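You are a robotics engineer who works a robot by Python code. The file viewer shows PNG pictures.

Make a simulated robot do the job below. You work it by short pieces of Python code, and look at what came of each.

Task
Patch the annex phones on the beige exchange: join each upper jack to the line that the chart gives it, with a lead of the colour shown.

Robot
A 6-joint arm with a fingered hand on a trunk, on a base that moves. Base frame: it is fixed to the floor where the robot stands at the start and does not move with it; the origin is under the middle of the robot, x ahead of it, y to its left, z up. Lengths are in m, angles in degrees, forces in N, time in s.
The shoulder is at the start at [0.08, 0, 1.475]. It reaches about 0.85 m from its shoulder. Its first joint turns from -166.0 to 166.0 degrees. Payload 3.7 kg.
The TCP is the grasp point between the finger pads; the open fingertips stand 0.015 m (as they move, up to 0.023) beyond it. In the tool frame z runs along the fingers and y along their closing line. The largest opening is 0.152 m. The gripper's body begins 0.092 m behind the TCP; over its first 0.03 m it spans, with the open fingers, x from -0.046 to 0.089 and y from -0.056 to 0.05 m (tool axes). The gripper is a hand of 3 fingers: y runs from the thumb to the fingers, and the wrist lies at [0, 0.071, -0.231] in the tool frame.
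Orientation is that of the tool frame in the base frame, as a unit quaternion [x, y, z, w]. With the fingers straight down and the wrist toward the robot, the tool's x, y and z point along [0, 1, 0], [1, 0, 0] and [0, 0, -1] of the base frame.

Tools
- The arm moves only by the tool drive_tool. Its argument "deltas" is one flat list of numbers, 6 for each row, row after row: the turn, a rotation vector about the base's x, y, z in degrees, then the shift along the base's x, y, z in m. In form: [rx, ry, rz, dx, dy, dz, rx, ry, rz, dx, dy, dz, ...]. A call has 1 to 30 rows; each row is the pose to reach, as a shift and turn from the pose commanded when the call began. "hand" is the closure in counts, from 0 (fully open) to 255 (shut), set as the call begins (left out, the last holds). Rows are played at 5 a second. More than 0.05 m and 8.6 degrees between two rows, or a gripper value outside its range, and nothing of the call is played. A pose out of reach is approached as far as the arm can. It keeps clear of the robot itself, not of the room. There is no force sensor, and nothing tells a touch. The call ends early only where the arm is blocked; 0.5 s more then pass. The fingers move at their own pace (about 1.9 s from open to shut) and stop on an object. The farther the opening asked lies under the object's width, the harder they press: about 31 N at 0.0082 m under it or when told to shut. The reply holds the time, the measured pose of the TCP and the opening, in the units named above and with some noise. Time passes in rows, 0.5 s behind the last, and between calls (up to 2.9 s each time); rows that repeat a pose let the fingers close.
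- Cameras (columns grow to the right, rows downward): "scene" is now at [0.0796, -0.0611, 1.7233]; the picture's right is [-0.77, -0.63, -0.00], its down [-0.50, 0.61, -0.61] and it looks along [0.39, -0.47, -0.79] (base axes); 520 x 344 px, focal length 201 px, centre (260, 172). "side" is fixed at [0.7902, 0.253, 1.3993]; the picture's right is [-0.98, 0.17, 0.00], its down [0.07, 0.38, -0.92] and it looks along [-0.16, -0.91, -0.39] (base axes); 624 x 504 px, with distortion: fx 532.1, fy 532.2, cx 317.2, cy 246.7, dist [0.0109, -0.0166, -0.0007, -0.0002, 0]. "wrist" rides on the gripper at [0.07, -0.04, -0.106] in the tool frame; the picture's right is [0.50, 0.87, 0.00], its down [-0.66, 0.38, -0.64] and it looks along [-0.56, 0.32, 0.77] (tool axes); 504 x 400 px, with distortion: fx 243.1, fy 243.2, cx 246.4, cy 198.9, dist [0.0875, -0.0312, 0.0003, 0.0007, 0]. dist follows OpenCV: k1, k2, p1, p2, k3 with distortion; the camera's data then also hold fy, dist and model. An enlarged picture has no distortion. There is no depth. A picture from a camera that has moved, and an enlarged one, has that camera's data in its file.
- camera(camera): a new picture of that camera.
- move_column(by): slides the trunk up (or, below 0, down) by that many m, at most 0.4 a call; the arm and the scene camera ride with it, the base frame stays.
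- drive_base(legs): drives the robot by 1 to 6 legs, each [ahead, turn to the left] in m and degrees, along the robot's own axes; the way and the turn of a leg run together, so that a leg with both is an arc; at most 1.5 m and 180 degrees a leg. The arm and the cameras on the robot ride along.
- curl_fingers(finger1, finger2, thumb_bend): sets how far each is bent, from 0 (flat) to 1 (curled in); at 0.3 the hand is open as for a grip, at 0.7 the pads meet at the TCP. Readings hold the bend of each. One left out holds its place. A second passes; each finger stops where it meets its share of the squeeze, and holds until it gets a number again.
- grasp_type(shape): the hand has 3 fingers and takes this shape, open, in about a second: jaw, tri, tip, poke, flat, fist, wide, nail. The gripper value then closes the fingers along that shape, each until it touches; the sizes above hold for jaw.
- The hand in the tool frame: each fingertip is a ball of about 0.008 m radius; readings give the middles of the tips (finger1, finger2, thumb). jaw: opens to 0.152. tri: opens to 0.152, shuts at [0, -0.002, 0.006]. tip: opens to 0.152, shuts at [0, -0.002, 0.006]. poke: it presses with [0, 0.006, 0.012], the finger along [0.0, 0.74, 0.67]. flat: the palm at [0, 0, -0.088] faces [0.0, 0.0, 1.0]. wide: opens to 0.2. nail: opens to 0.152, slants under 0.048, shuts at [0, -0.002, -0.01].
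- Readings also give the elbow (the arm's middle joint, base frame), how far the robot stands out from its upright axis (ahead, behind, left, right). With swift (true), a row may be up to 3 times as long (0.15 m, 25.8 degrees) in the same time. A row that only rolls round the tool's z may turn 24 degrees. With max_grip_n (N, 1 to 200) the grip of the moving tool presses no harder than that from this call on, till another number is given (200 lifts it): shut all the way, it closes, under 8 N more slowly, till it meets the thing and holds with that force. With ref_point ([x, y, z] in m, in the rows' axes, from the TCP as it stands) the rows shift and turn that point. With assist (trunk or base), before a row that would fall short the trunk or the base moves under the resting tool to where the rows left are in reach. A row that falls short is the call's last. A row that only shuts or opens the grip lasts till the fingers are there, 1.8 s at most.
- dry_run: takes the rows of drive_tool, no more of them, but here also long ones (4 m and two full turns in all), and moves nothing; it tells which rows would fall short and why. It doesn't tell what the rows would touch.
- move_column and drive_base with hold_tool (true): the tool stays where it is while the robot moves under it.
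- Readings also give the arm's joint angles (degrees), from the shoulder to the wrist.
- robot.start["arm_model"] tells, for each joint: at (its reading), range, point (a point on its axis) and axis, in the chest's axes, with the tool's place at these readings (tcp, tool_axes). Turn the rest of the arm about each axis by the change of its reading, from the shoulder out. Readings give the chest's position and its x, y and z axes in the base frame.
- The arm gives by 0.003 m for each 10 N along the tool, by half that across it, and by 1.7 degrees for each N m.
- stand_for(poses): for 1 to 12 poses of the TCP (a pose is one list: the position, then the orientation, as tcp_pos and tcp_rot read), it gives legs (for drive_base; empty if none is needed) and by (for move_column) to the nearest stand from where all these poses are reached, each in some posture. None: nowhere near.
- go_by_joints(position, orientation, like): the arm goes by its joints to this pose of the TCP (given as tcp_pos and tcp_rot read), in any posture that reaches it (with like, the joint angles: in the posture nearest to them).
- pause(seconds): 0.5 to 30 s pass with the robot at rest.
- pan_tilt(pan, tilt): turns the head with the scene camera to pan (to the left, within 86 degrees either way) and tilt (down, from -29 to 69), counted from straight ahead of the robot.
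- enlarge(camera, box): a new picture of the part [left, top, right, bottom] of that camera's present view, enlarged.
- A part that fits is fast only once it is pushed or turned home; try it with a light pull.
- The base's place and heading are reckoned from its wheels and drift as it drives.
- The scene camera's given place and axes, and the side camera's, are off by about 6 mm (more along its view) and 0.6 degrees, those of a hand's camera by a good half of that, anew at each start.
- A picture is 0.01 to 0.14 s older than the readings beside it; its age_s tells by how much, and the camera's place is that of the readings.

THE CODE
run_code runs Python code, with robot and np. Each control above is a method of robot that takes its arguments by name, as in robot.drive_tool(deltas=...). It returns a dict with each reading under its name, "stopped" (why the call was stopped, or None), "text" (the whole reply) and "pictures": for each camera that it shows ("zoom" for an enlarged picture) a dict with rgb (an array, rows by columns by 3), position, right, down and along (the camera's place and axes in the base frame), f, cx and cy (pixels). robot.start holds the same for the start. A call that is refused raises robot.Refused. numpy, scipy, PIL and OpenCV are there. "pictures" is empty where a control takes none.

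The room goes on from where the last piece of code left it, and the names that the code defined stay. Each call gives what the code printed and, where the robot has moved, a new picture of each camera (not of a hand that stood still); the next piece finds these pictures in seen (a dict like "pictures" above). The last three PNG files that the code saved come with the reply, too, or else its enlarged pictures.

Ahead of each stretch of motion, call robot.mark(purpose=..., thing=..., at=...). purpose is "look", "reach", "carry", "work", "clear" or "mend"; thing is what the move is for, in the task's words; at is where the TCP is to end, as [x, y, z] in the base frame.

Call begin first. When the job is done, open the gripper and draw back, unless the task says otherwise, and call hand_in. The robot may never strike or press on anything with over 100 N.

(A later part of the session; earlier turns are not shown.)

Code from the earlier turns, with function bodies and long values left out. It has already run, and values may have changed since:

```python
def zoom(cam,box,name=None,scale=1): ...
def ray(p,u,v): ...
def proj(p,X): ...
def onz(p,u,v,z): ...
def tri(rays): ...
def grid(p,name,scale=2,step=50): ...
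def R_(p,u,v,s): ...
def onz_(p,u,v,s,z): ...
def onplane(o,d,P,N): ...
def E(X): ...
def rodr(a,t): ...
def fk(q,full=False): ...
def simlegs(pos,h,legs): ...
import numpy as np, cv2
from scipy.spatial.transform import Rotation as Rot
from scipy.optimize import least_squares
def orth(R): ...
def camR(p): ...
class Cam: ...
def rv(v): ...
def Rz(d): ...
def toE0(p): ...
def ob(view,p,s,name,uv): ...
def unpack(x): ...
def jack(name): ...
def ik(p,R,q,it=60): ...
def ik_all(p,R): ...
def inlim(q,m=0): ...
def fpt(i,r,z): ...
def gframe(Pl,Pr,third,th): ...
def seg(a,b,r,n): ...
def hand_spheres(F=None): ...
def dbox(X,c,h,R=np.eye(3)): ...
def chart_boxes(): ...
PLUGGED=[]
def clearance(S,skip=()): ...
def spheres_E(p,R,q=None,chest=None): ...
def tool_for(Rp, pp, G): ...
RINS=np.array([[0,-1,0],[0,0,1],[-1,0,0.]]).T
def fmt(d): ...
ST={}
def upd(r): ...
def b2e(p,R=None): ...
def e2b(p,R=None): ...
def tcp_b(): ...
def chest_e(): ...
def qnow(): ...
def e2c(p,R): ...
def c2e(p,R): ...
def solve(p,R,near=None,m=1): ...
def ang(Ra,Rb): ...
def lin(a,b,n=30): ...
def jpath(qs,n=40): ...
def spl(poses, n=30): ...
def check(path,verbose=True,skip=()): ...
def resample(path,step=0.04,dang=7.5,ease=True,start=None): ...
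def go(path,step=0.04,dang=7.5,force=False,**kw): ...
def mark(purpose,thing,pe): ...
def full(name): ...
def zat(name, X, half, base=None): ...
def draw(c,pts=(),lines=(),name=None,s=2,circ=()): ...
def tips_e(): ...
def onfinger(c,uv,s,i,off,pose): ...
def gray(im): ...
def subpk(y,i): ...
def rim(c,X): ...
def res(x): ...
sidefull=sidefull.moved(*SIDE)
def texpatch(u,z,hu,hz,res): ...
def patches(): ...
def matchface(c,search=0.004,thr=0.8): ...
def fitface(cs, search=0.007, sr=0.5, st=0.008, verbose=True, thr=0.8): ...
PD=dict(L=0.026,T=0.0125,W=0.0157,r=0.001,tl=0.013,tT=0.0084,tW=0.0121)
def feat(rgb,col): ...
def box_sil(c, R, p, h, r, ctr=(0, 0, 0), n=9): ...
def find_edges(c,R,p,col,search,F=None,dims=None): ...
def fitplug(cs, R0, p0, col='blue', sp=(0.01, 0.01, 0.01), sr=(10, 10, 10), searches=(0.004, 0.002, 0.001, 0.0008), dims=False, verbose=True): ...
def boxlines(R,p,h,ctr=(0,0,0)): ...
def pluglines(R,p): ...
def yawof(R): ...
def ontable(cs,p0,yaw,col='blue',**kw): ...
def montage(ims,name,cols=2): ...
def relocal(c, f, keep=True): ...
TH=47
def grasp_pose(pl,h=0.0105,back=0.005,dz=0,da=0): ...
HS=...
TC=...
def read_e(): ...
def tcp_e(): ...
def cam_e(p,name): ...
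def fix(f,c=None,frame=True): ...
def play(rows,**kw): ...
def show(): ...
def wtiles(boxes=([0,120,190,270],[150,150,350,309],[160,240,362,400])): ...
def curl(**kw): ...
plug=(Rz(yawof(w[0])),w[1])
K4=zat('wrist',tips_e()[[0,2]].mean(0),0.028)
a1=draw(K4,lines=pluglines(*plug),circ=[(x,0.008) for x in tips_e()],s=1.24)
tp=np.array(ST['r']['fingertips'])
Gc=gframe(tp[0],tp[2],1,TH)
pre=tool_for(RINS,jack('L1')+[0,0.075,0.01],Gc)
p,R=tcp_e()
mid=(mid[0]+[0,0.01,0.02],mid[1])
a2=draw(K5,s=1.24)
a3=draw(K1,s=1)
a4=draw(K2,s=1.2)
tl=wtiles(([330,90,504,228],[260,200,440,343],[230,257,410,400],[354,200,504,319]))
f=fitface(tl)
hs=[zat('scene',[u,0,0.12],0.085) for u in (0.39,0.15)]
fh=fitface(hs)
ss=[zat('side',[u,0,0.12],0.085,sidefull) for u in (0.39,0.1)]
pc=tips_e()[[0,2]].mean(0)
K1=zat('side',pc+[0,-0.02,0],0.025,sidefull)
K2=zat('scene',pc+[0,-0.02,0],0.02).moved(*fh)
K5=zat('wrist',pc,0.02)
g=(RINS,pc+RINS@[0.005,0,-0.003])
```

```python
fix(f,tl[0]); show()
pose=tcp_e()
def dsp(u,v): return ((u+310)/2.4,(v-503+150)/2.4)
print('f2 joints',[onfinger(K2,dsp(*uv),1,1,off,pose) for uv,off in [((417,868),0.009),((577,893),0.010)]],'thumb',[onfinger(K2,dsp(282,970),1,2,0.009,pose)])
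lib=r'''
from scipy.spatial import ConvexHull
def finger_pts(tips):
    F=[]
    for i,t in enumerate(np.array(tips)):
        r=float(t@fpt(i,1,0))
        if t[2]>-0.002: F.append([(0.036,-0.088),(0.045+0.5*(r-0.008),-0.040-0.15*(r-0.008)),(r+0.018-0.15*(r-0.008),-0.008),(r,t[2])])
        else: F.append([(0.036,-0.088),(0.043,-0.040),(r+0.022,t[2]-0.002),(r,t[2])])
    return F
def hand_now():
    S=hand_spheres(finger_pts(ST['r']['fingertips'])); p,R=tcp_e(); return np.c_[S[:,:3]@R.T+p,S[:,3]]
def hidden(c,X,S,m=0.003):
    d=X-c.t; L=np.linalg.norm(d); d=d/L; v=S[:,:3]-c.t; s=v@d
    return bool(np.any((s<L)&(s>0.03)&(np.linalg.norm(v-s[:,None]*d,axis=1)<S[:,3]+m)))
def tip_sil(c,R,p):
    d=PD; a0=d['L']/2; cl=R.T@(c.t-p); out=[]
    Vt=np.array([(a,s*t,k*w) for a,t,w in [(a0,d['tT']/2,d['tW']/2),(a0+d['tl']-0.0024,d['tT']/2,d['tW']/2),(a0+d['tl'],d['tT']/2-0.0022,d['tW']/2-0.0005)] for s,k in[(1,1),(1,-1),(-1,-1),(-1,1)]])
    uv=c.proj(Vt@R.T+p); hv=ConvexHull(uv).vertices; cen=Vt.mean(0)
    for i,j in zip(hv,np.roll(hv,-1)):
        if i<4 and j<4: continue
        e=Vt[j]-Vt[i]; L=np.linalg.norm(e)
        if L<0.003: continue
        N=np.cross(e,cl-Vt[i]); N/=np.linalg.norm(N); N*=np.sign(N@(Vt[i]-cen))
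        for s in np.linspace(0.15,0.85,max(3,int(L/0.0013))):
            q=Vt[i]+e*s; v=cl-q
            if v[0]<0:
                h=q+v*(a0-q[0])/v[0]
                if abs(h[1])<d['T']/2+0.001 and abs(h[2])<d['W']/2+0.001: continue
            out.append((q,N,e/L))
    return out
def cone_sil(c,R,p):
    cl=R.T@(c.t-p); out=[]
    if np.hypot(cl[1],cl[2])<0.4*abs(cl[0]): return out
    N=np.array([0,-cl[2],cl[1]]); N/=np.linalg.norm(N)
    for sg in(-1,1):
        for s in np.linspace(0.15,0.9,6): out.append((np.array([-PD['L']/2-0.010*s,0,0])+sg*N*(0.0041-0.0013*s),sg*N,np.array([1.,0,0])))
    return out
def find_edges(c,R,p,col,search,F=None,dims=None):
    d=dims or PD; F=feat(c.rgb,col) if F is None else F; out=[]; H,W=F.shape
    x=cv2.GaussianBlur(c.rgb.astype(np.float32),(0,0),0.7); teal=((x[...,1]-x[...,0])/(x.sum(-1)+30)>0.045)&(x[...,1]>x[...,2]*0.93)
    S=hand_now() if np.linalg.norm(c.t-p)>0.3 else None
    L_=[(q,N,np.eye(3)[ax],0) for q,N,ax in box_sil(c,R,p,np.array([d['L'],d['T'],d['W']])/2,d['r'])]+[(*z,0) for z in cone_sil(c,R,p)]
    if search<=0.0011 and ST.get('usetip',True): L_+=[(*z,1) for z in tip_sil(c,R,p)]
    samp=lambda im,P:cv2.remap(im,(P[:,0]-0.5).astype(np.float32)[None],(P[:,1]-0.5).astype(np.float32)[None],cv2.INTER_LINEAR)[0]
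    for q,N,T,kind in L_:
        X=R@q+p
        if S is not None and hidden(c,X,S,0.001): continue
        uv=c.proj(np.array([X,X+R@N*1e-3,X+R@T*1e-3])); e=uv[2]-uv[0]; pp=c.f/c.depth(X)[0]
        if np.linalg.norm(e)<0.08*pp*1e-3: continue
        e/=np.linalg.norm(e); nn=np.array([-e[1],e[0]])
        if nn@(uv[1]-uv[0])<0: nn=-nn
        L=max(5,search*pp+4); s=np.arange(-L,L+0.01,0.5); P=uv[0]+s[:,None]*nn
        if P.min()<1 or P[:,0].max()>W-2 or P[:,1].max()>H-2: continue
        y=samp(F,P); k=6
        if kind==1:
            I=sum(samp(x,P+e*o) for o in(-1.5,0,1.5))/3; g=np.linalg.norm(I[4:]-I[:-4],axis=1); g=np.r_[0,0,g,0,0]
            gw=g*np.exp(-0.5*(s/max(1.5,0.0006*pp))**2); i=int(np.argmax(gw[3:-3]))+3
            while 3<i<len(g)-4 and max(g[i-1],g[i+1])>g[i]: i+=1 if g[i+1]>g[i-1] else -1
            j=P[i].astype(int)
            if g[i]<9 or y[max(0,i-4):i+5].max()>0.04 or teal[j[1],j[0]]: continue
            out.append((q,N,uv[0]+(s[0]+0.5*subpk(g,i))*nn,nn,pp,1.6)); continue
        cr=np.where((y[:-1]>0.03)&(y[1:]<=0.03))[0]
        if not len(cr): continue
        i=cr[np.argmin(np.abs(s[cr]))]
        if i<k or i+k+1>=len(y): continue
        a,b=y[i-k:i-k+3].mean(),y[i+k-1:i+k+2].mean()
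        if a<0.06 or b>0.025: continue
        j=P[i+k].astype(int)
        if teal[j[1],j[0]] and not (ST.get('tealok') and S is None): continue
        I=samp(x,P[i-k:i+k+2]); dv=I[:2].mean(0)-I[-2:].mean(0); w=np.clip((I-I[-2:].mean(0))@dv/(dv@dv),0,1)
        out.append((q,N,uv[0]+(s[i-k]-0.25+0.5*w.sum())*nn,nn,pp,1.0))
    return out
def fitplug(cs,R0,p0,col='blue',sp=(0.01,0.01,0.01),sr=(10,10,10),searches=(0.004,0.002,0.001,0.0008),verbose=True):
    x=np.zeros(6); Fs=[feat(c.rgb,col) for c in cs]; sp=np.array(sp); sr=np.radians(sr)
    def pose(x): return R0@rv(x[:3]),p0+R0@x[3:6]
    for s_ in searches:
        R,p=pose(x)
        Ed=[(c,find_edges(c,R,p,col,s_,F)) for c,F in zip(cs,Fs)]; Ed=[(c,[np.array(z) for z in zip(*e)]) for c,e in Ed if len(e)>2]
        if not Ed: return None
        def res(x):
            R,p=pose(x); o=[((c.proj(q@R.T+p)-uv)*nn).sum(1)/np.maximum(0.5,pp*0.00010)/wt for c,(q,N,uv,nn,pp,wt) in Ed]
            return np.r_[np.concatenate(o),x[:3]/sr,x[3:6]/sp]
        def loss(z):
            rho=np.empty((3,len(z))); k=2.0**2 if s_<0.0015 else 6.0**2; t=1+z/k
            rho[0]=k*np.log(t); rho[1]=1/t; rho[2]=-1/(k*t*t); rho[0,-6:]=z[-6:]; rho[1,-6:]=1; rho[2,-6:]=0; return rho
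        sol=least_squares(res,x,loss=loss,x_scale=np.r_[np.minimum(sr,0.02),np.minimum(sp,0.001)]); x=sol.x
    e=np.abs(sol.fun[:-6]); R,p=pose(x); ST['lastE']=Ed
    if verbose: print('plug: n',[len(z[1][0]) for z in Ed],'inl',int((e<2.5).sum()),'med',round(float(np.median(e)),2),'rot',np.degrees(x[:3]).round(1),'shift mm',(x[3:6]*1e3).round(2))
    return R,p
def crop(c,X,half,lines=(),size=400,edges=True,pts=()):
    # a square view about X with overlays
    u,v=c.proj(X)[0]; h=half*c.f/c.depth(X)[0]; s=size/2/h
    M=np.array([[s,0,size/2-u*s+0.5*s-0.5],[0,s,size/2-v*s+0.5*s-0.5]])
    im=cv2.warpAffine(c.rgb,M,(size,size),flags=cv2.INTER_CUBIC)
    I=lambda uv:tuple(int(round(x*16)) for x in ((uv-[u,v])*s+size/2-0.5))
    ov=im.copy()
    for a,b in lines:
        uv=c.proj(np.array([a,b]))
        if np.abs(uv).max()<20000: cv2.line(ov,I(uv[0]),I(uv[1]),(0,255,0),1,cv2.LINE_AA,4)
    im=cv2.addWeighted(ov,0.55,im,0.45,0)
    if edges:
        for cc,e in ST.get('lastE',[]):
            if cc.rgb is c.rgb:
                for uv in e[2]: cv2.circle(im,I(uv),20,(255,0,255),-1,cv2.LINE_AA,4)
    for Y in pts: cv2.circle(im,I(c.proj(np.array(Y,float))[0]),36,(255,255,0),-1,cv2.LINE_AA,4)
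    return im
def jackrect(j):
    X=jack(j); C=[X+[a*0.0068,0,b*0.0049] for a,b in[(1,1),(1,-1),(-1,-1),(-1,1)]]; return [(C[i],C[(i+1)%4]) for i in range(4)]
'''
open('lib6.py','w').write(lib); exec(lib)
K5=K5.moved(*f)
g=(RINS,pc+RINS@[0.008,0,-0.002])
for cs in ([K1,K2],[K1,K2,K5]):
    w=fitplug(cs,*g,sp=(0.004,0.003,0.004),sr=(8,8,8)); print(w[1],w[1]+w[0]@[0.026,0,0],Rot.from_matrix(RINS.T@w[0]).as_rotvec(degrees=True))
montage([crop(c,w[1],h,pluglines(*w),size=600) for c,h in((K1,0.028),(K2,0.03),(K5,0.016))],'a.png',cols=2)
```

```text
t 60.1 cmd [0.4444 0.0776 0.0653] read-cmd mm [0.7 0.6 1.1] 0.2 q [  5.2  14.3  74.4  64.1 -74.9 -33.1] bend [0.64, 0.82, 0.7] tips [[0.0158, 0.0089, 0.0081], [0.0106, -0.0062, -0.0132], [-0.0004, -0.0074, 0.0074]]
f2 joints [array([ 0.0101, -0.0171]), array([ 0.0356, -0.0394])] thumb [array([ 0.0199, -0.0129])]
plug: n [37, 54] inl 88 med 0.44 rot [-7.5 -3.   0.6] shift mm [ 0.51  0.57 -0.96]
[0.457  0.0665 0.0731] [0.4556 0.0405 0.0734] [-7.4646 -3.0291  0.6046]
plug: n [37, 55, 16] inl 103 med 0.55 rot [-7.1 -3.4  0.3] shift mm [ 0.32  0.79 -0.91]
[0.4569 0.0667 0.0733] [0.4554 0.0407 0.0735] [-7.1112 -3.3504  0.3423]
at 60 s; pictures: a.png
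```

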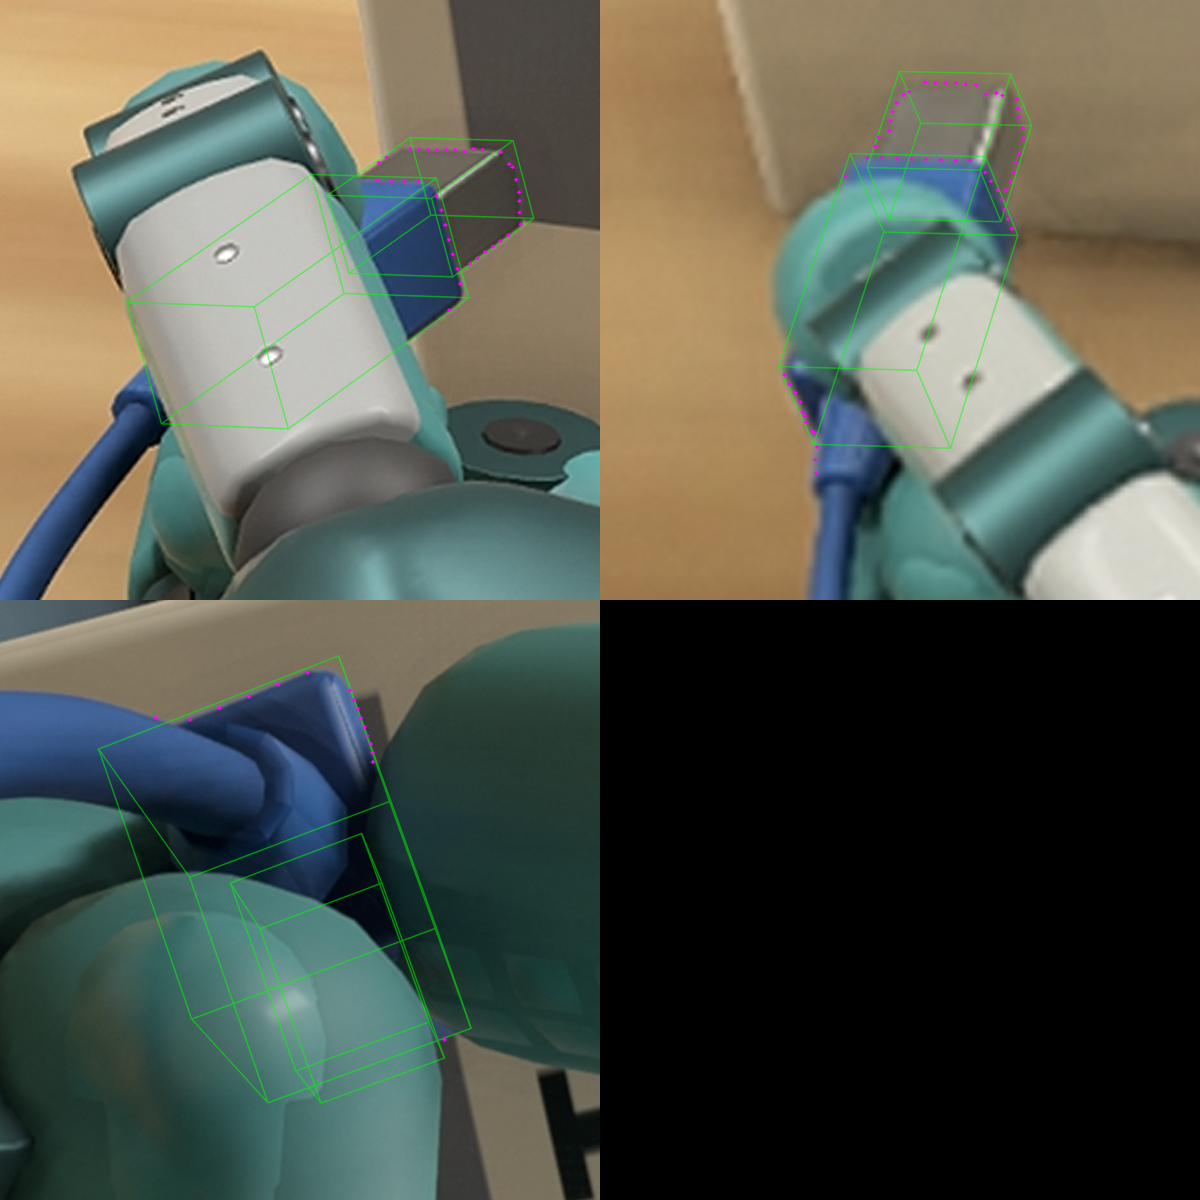

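```python
lib=r'''
def finger_pts(tips):
    F=[]
    for i,t in enumerate(np.array(tips)):
        r=float(t@fpt(i,1,0))
        if t[2]>-0.002: F.append([(0.036,-0.088),(0.044+0.5*(r-0.008),-0.040-0.15*(r-0.008)),(r+0.015-0.10*(r-0.008),-0.010),(r,t[2])])
        else: F.append([(0.036,-0.088),(0.037,-0.0395),(r+0.022,t[2]-0.004),(r,t[2])])
    return F
def sethand():
    global HS
    HS=hand_spheres(finger_pts(ST['r']['fingertips']))
def inhand(w):
    p,R=tcp_e(); ST['G']=(R.T@w[0],R.T@(w[1]-p))
def held():
    p,R=tcp_e(); return R@ST['G'][0],p+R@ST['G'][1]
def at_jack(j,gap,dv=(0,0,0)):
    # gap: from the tip's end to the face (negative = inside)
    return tool_for(ST.get('RI',RINS),jack(j)+[0,PD['L']/2+PD['tl']+gap,0]+np.array(dv),ST['G'])
def face_tiles(name,base,n=4,half=0.05):
    # enlarged pictures about the labels that this camera sees best
    out=[]; H,W=base.rgb.shape[:2]
    M=matchface(base,0.007,0.72)
    P=np.array([m[1] for m in M])
    if len(P)==0: return [base]
    uv=base.proj(P); left=np.ones(len(P),bool)
    for _ in range(n):
        if not left.any(): break
        h=np.array([max(half*base.f/d,H/12) for d in base.depth(P)]); h=np.minimum(h,H/4.5)
        cov=[left&(np.abs(uv[:,0]-uv[i,0])<0.65*h[i]*W/H)&(np.abs(uv[:,1]-uv[i,1])<0.6*h[i]) for i in range(len(P))]
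        i=int(np.argmax([c.sum() for c in cov])); left&=~cov[i]
        u,v=uv[cov[i]].mean(0); w=h[i]*W/H; u=np.clip(u,w,W-w); v=np.clip(v,h[i],H-h[i])
        out.append(cam_e(zoom(name,[round(u-w),round(v-h[i]),round(u+w),round(v+h[i])]),name))
    return out
def wrist_fix(sr=0.4,st=0.005,apply=True):
    b=full('wrist'); b.cx+=0.5; b.cy+=0.5
    tl=face_tiles('wrist',b,4,0.045); f=fitface(tl,sr=sr,st=st)
    if f is not None and apply: fix(f,tl[0])
    return f
def head_fit(us=(0.39,0.25,0.11)):
    b=full('scene'); hs=[zat('scene',[u,0,0.125],0.075,b) for u in us]; fh=fitface(hs,sr=0.3,st=0.005)
    if fh is None: return b,None
    return b,fh
def measure(j=None,col='blue',sp=(0.002,0.002,0.002),sr=(3,3,3),name='a.png',cams=('side','scene','wrist'),size=400,searches=(0.003,0.0015,0.001,0.0008)):
    g=held(); cs=[]; X=g[1]+g[0][:,0]*0.006
    if 'side' in cams: cs.append(zat('side',X,0.03,sidefull))
    if 'scene' in cams:
        b,fh=head_fit(); c=zat('scene',X,0.03,b.moved(*fh)).moved(*fh); cs.append(c)
    if 'wrist' in cams: cs.append(zat('wrist',g[1],0.022))
    w=fitplug(cs,*g,col=col,sp=sp,sr=sr,searches=searches); ST['cs']=cs
    tip=w[1]+w[0][:,0]*(PD['L']/2+PD['tl'])
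    if j: print('tip-jack mm',((tip-jack(j))*1e3).round(2),'angles',Rot.from_matrix(ST.get('RI',RINS).T@w[0]).as_rotvec(degrees=True).round(1))
    if name: montage([crop(c,X if c.depth(X)[0]>0.3 else g[1],0.03 if c.depth(X)[0]>0.3 else 0.018,pluglines(*w)+(jackrect(j) if j else []),size=size) for c in cs],name,cols=3)
    return w
'''
open('lib7.py','w').write(lib); exec(lib)
Rr=camR(K2.p); ST['head']=(Rr.T@ST['Rbe'].T@fh[0], Rr.T@(e2b(fh[1])-np.array(K2.p['position'])))
sethand(); inhand(w); print(ST['G'])
tg=at_jack('L1',0.004); home=at_jack('L1',-0.0127); print(fmt(clearance(spheres_E(*home))))
r=go(lin(tcp_e(),tg),step=0.02,dang=4); show()
wrist_fix(); w=measure('L1')
```

```text
(array([[-0.5203,  0.7607, -0.3881],
       [ 0.4924,  0.6386,  0.5914],
       [ 0.6977,  0.1166, -0.7069]]), array([0.0065, 0.004 , 0.0168]))
{'table': 2, 'exch': 14, 'chart': 110}
ok qmin [  5.  14.  45.  64. -75. -51.] qmax [  7.  27.  74.  75. -74. -33.] end [  7.  27.  45.  75. -75. -51.] jump 1.4 {'table': 2, 'exch': 30, 'chart': 107}
t 61.4 cmd [0.4419 0.0406 0.0531] read-cmd mm [-0.6 -1.6  1.5] 1.0 q [  6.9  27.7  45.4  73.7 -75.4 -48.9] bend [0.64, 0.82, 0.7] tips [[0.0155, 0.0103, 0.0085], [0.0106, -0.0062, -0.0132], [-0.0002, -0.007, 0.0059]]
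face: n 7 inl 4 med 1.09 rot [-0.28  0.52 -0.04] shift mm [ 0.51 -1.74  0.23]
face: n 96 inl 96 med 0.73 rot [-0.01 -0.01 -0.  ] shift mm [-0.59  0.    0.3 ]
plug: n [17, 43, 10] inl 58 med 0.72 rot [ 0.2  0.4 -0.6] shift mm [-1.74  0.67  0.2 ]
tip-jack mm [0.32 3.95 1.09] angles [-0.3  0.4 -0.3]
at 61 s; pictures: scene, wrist, side, a.png
```

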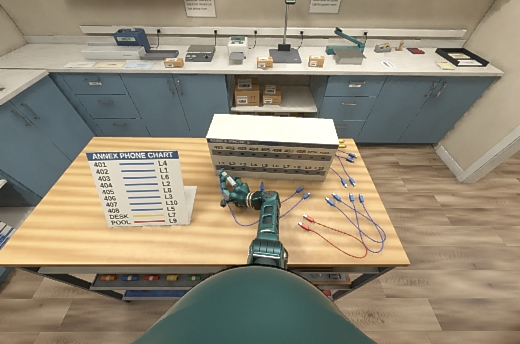

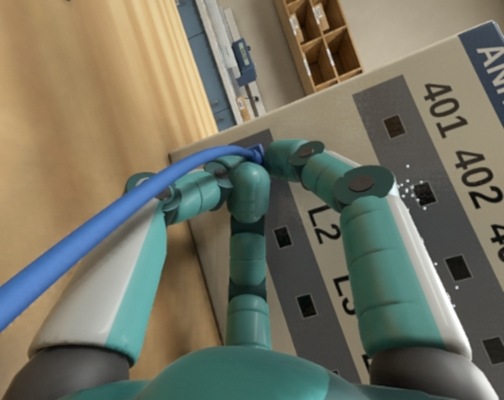

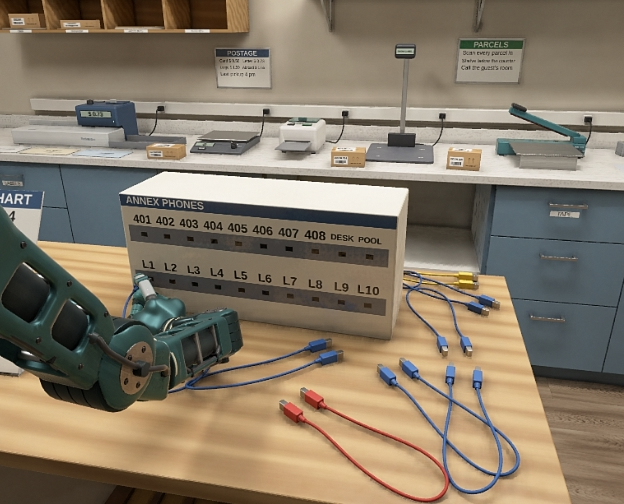

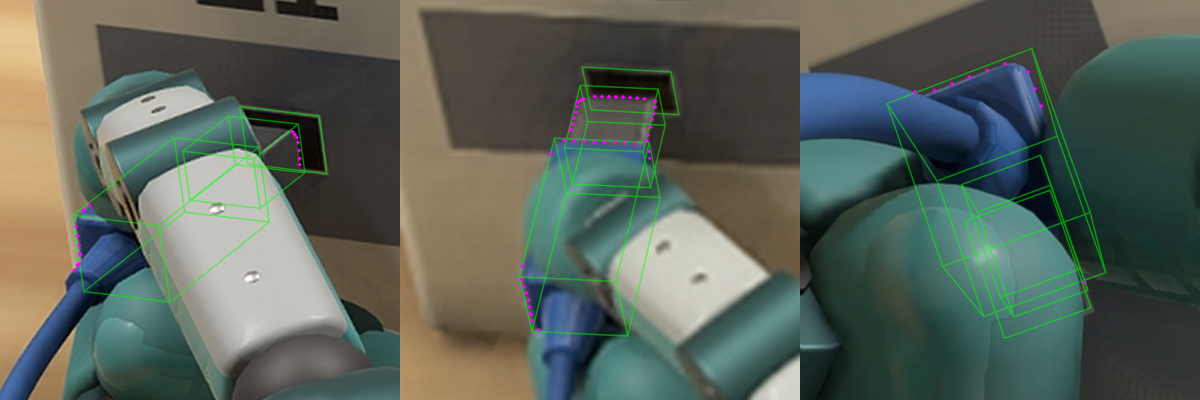

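```python
inhand(w); ST['RI']=w[0]
mark('work','blue lead into jack L1',at_jack('L1',-0.0127)[0])
r0=read_e()[0]-tcp_e()[0]
r=play([at_jack('L1',0.002),at_jack('L1',-0.001),at_jack('L1',-0.005)]); show()
w=measure('L1',sp=(0.004,0.002,0.002),cams=('side','scene'),size=600)
```

```text
t 62.3 cmd [0.4421 0.0298 0.0525] read-cmd mm [-1.4  3.2  0.1] 1.4 q [  6.9  30.7  40.   73.8 -74.7 -51. ] bend [0.64, 0.82, 0.7] tips [[0.0171, 0.0097, 0.0084], [0.0106, -0.0062, -0.0132], [-0.0002, -0.007, 0.0059]]
face: n 96 inl 95 med 0.74 rot [-0. -0. -0.] shift mm [-0.38 -0.02  0.32]
plug: n [11, 33] inl 36 med 1.05 rot [0.6 2.1 1.3] shift mm [-0.97  0.13  0.32]
tip-jack mm [ 0.83 -4.    0.58] angles [0.6 2.1 1.3]
at 63 s; pictures: scene, wrist, side, a.png
```

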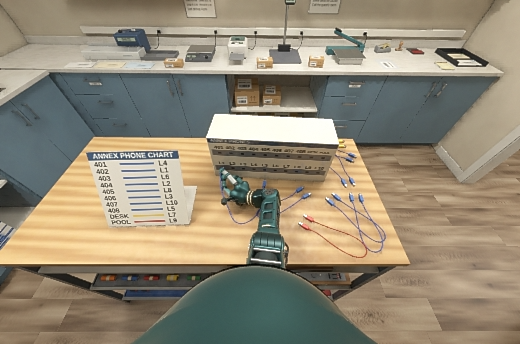

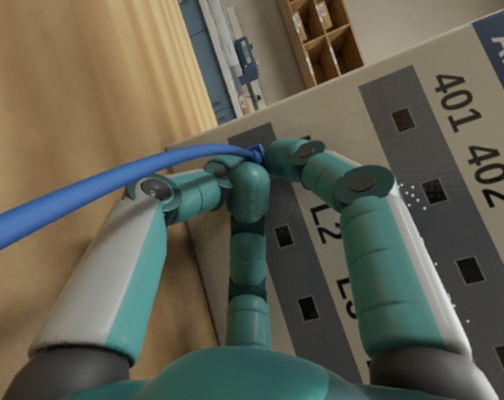

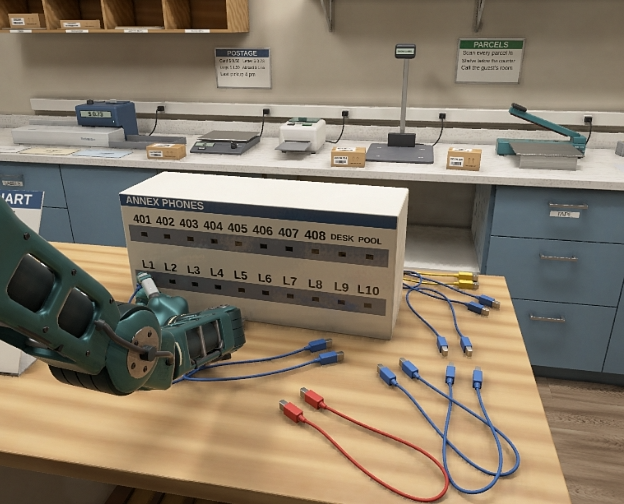

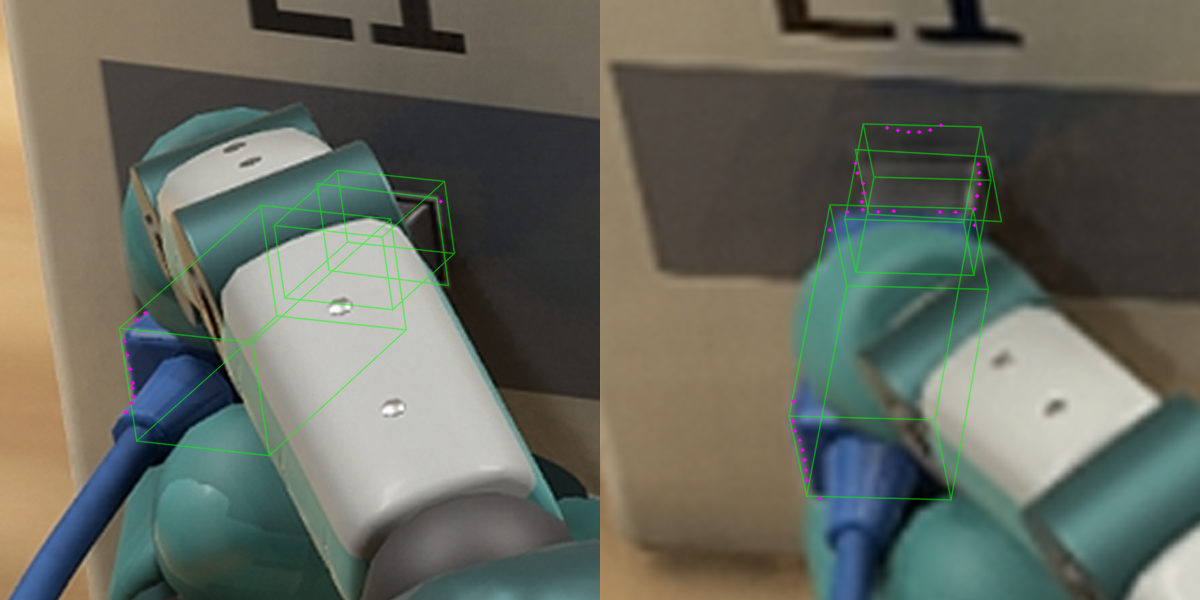

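```python
f=wrist_fix(apply=False,sr=1.5)
Rt=f[0]@TC[0].T; pt=f[1]-Rt@TC[1]; print('true-cmd',(pt-tcp_e()[0])*1e3,Rot.from_matrix(Rt@tcp_e()[1].T).as_rotvec(degrees=True), 'read rot',Rot.from_matrix(read_e()[1]@tcp_e()[1].T).as_rotvec(degrees=True))
print('tip by hand',(pt+Rt@(ST['G'][1]+ST['G'][0][:,0]*0.02635)-jack('L1'))*1e3)
S=spheres_E(*read_e(),qnow(),chest_e()); i=np.argsort(S[:,2]-S[:,3])[:5]; print(i,S[i],len(HS))
c1,c2=ST['cs']; c3=zat('side',[0.33,0.17,0.03],0.10,sidefull); c4=zat('scene',[0.36,0.12,0.03],0.12)
montage([crop(c1,jack('L1')+[0,0.005,0],0.018,size=500,edges=False),crop(c2,jack('L1')+[0,0.005,0],0.018,size=500,edges=False),c3.rgb,draw(c4,s=1.2)],'a.png')
print(ST['r']['text'])
```

```text
face: n 6 inl 4 med 1.06 rot [1.   0.51 0.1 ] shift mm [-0.93  2.04  3.01]
true-cmd [-0.8485  2.3585  0.5312] [1.0004 0.505  0.098 ] read rot [1.3109 0.4835 0.3274]
tip by hand [-0.5425 -2.7861 -0.3445]
[41 40 43 32 31] [[0.3666 0.1332 0.0245 0.02  ]
 [0.3855 0.1233 0.0212 0.016 ]
 [0.3233 0.1348 0.046  0.038 ]
 [0.4374 0.083  0.0209 0.012 ]
 [0.4278 0.0903 0.0211 0.012 ]] 47
time_s: 62.3
tcp_pos: [0.9335, -0.6393, 0.956]
tcp_rot: [0.649, -0.182, 0.417, 0.61]
gripper_width: 0.0084
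shape: fingers
bend: [0.64, 0.82, 0.7]
fingertips: [[0.0171, 0.0097, 0.0084], [0.0106, -0.0062, -0.0132], [-0.0002, -0.007, 0.0059]]
joint angles: [6.9, 30.7, 0.0, 40.0, 73.8, -74.7, -51.0]
elbow: [0.9215, -0.2373, 1.0987]
joints allow a turn about the tool's z of: [10.0, -110.0]
trunk travel left (down, up): [-0.735, 0.105]
robot x, y, heading: [1.0569, 0.0161, -113.2]
stands out: [0.669, 0.268, 0.304, 0.304]
chest position: [1.0578, 0.019, 1.3752]
chest axes: [[-0.3903, -0.9207, 0.0029], [0.9207, -0.3903, 0.0001], [0.001, 0.0027, 1.0]]
head pan, tilt: [0.0, 50.0]
at 63 s; pictures: a.png
```

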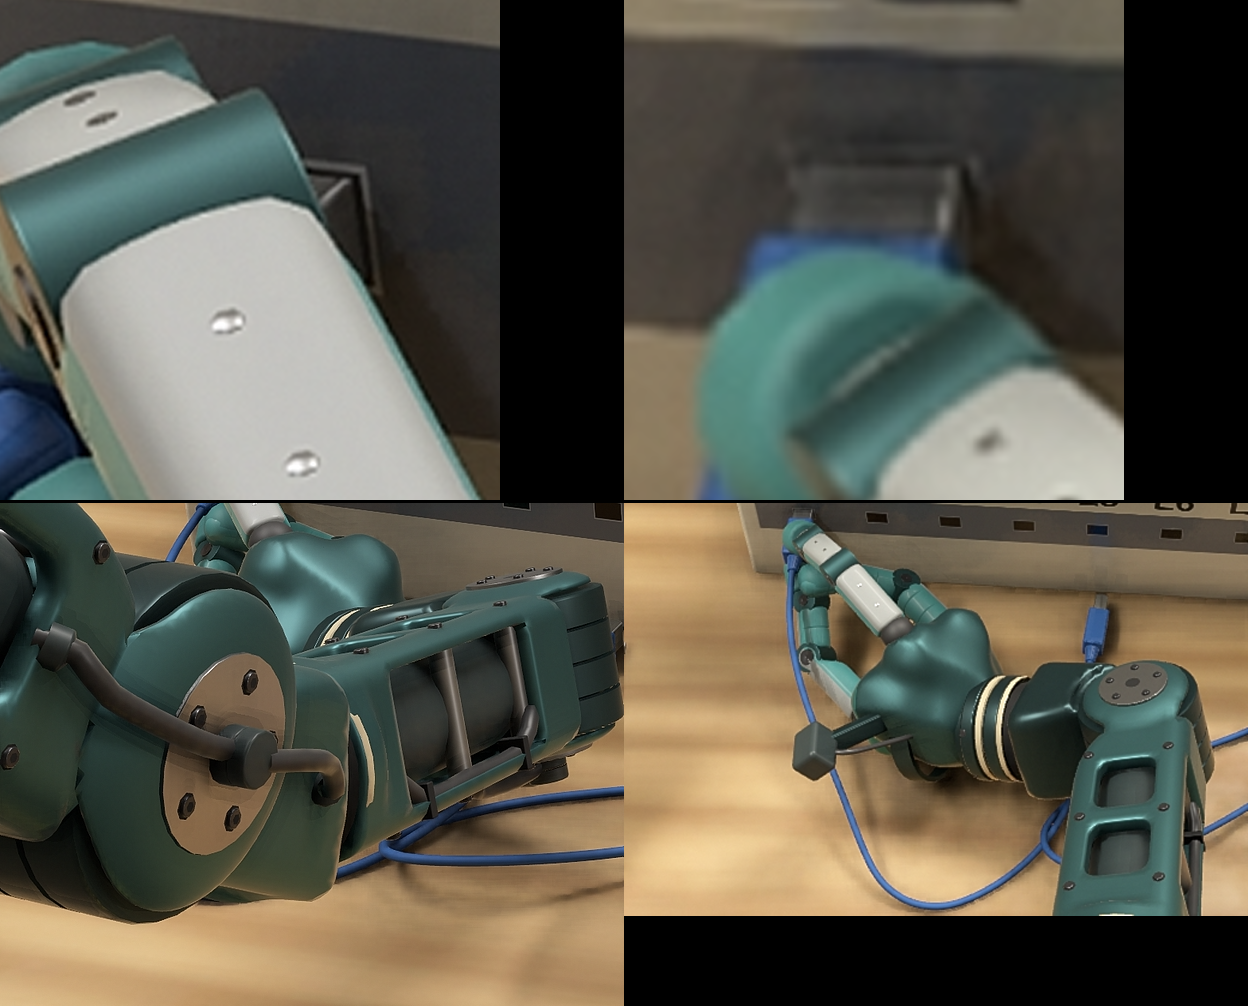

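```python
ST['RI']=rv([np.radians(2.2),0,0])@ST['RI']
def at_jack(j,gap,dv=(0,0,0)):
    RI=ST.get('RI',RINS); tip=jack(j)+[0,gap,0]+np.array(dv)
    return tool_for(RI,tip-RI[:,0]*(PD['L']/2+PD['tl']),ST['G'])
def lag():
    p,R=read_e(); print('lag mm',((p-tcp_e()[0])*1e3).round(1),'rot',Rot.from_matrix(R@tcp_e()[1].T).as_rotvec(degrees=True).round(1),'chest tilt',np.array(ST['r']['chest axes'])[2,:2],'tips',ST['r']['fingertips'])
r=play([at_jack('L1',-0.006),at_jack('L1',-0.009),at_jack('L1',-0.012)]); lag()
def lookjack(j,name='a.png',size=500,half=0.02,wrist=False):
    X=jack(j)+[0,0.008,0]; c1=zat('side',X,0.03,sidefull); c2=zat('scene',X,0.03)
    ims=[crop(c1,X,half,size=size,edges=False),crop(c2,X,half,size=size,edges=False)]
    if wrist: ims.append(crop(zat('wrist',X,0.03),X,0.03,size=size,edges=False))
    if name: montage(ims,name,cols=3)
    return ims
lookjack('L1');
```

```text
lag mm [-0.6  5.3 -0.6] rot [ 0.7 -0.3  0.7] chest tilt [0.0008 0.0023] tips [[0.0171, 0.0097, 0.0084], [0.0106, -0.0062, -0.0132], [-0.0002, -0.0063, 0.0055]]
at 64 s; pictures: scene, wrist, side, a.png
```

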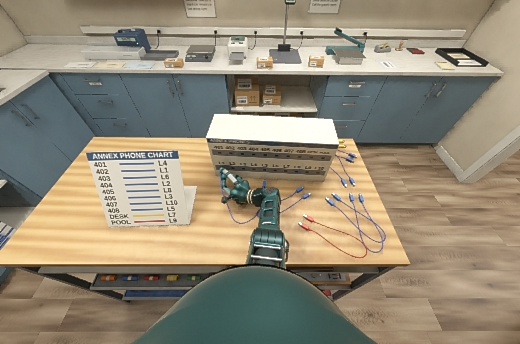

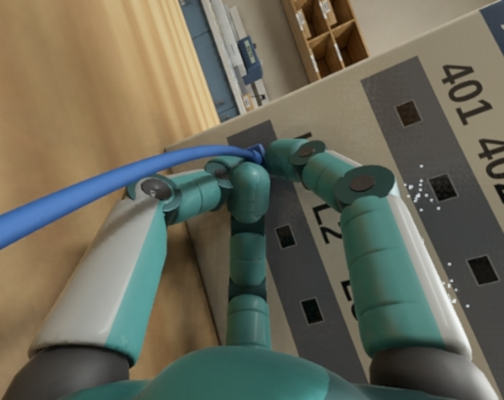

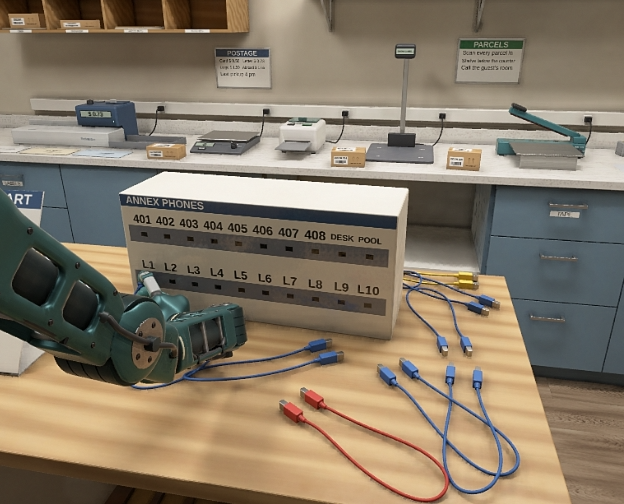

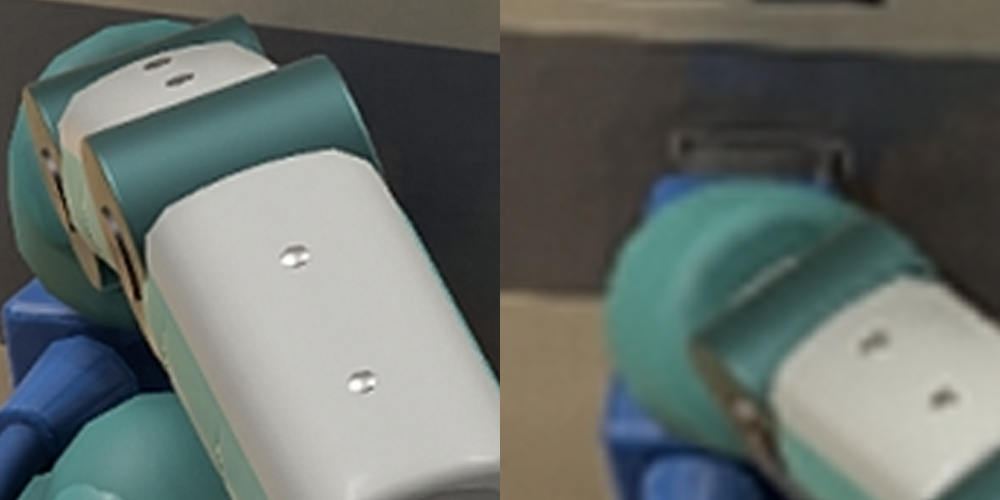

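```python
r=play([at_jack('L1',-0.015),at_jack('L1',-0.018)]); lag()
def exch_shift():
    c=zat('side',[0.12,0,0.12],0.09,sidefull); M=matchface(c,0.006)
    d=np.array([c.on(*m[2],0,1)-m[1] for m in M]); print('exchange seen shifted by mm',(np.median(d,0)*1e3).round(2),len(M))
exch_shift(); lookjack('L1');
```

```text
lag mm [-0.3  5.6  0.8] rot [ 0.7 -0.3  0.7] chest tilt [0.0006 0.002 ] tips [[0.0171, 0.0097, 0.0084], [0.0106, -0.0062, -0.0132], [-0.0002, -0.0063, 0.0055]]
exchange seen shifted by mm [0.   0.   0.01] 27
at 64 s; pictures: scene, wrist, side, a.png
```

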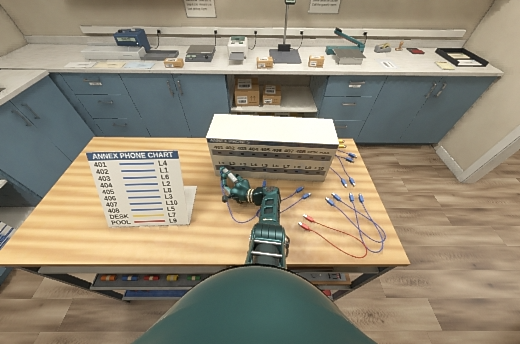

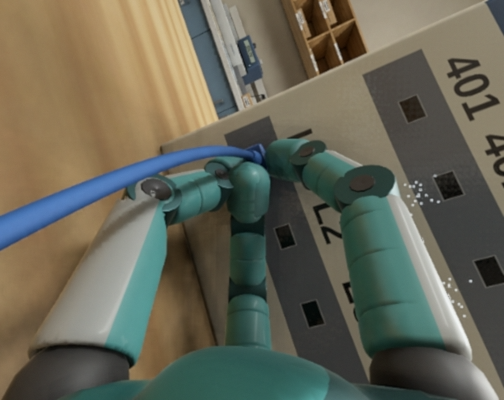

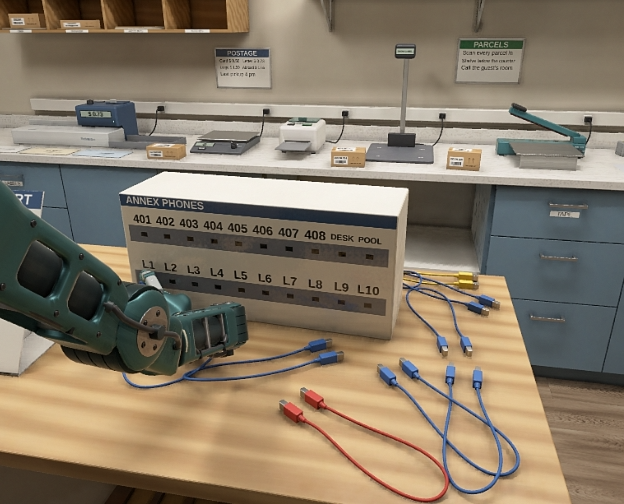

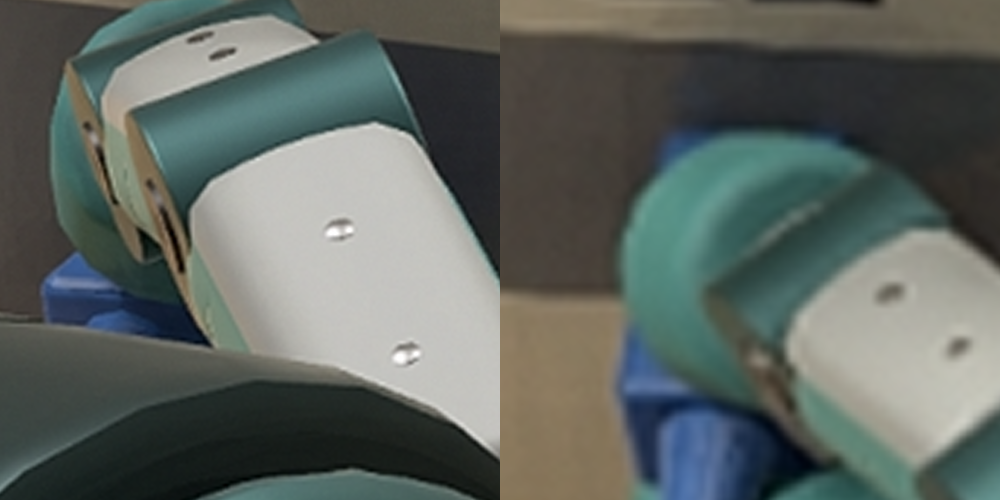

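```python
def depth_read(j):
    p,R=read_e(); return -1e3*(p+R@(ST['G'][1]+ST['G'][0][:,0]*(PD['L']/2+PD['tl'])))[1]
r=play([at_jack('L1',-0.021)]); lag(); print('depth',depth_read('L1'),qnow())
i1=lookjack('L1',None,size=400)
r=play([at_jack('L1',-0.015),at_jack('L1',-0.0095)]); lag(); print('depth',depth_read('L1'))
i2=lookjack('L1',None,size=400); montage(i1+i2,'a.png',cols=2); exch_shift()
```

```text
off target [-0.0001  0.0082  0.0008] 1.28 ['chest position: [1.0582, 0.0204, 1.374]', 'chest axes: [[-0.3902, -0.9207, 0.0037], [0.9207, -0.3902, 0.0002], [0.0013, 0.0035, 1.0]]', 'head pan, tilt: [0.0, 50.0]']
lag mm [-0.1  8.2  0.8] rot [ 0.8 -0.5  0.8] chest tilt [0.0013 0.0035] tips [[0.0171, 0.0097, 0.0084], [0.0106, -0.0062, -0.0132], [-0.0002, -0.0063, 0.0055]]
depth 12.747787315546654 [  7.   35.6  30.5  75.  -74.8 -54.1]
lag mm [-0.5 -2.1  0.2] rot [ 0.6 -0.3  0.5] chest tilt [-0.0002 -0.0004] tips [[0.0171, 0.0097, 0.0084], [0.0106, -0.0062, -0.0132], [-0.0002, -0.0063, 0.0055]]
depth 11.536705055670588
exchange seen shifted by mm [0.   0.   0.01] 27
at 66 s; pictures: scene, wrist, side, a.png
```

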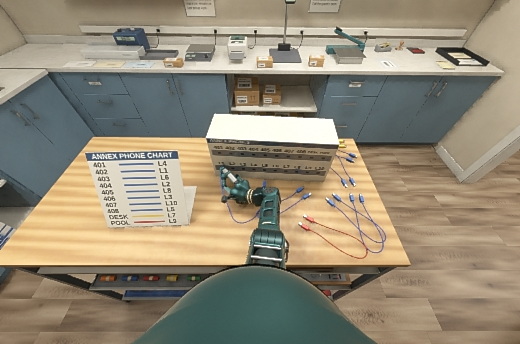

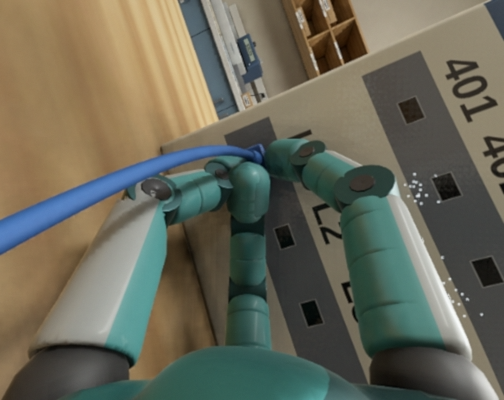

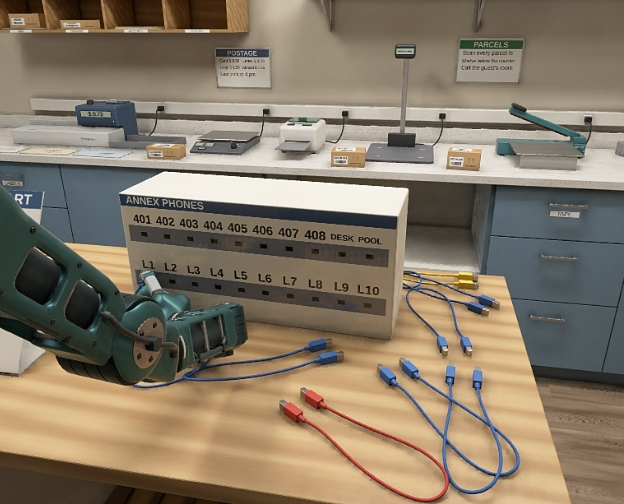

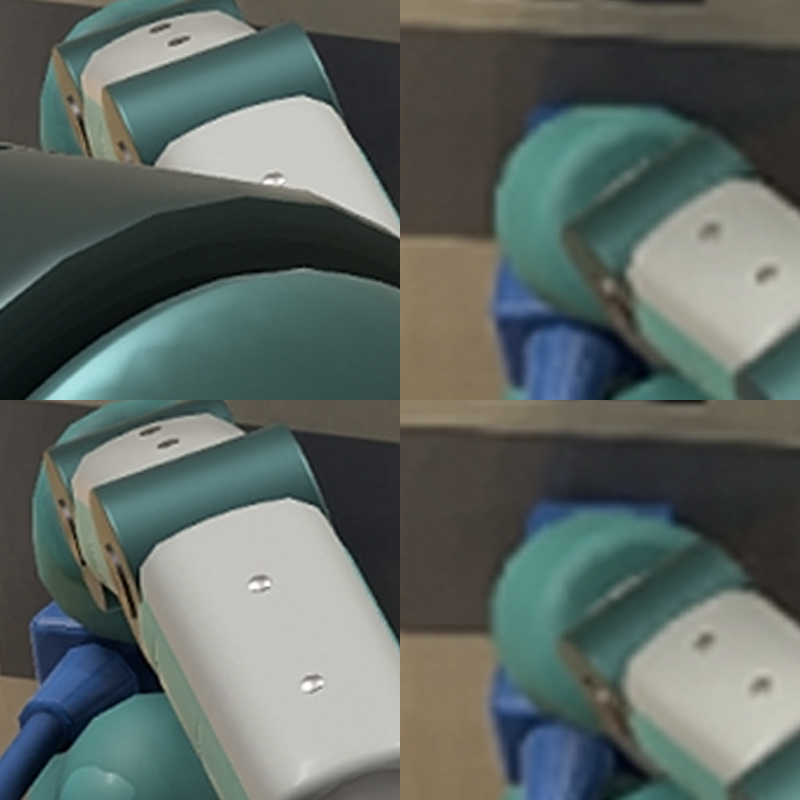

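```python
b,fh=head_fit(); b=b.moved(*fh)
c=zat('scene',[0.262,0.06,0.007],0.03,b).moved(*fh)
w=ontable([c],[0.262,0.055],-100,searches=(0.008,0.004,0.002,0.001)); print(w[1],yawof(w[0])); A2=w
montage([crop(c,w[1],0.04,pluglines(*w),size=500)],'a.png')
r=play([at_jack('L1',-0.012)])
mark('clear','blue lead in jack L1',tcp_e()[0]+[-0.04,0.03,0.01])
r=curl(finger1=0.60,thumb_bend=0.655); lag()
p,R=tcp_e(); PLUGGED.append('L1')
r=play([(p+[-0.008,0.005,0.001],R),(p+[-0.025,0.016,0.002],R),(p+[-0.04,0.03,0.012],R)]); show()
c1=zat('side',jack('L1')+[0,0.015,0],0.03,sidefull); c2=zat('scene',jack('L1')+[0,0.015,0],0.03).moved(*fh); c3=zat('wrist',jack('L1')+[0,0.015,0],0.03)
g=(RINS,jack('L1')+[0,0.01365,0])
montage([crop(c,g[1],0.03,pluglines(*g),size=400,edges=False) for c in(c1,c2,c3)],'b.png',cols=3)
```

```text
face: n 95 inl 95 med 0.78 rot [-0.02 -0.01 -0.  ] shift mm [-0.55  0.17  0.15]
plug: n [61] inl 59 med 0.54 rot [0.  0.  4.9] shift mm [16.5   9.69 -0.  ]
[0.2687 0.0371 0.0071] -95.12081673094315
lag mm [-0.6  0.8 -0.6] rot [ 1.  -0.2  0.4] chest tilt [0.0001 0.0003] tips [[0.0238, 0.0138, 0.0072], [0.0097, -0.006, -0.0126], [0.0, -0.0189, 0.0059]]
t 68.6 cmd [0.4019 0.0532 0.066 ] read-cmd mm [ 0.8 -0.9 -2.4] 1.1 q [ 12.6  24.   54.7  71.5 -83.1 -43.4] bend [0.6, 0.82, 0.65] tips [[0.0239, 0.0139, 0.0064], [0.0097, -0.006, -0.0126], [0.0, -0.0189, 0.0059]]
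at 69 s; pictures: scene, wrist, side, a.png, b.png
```

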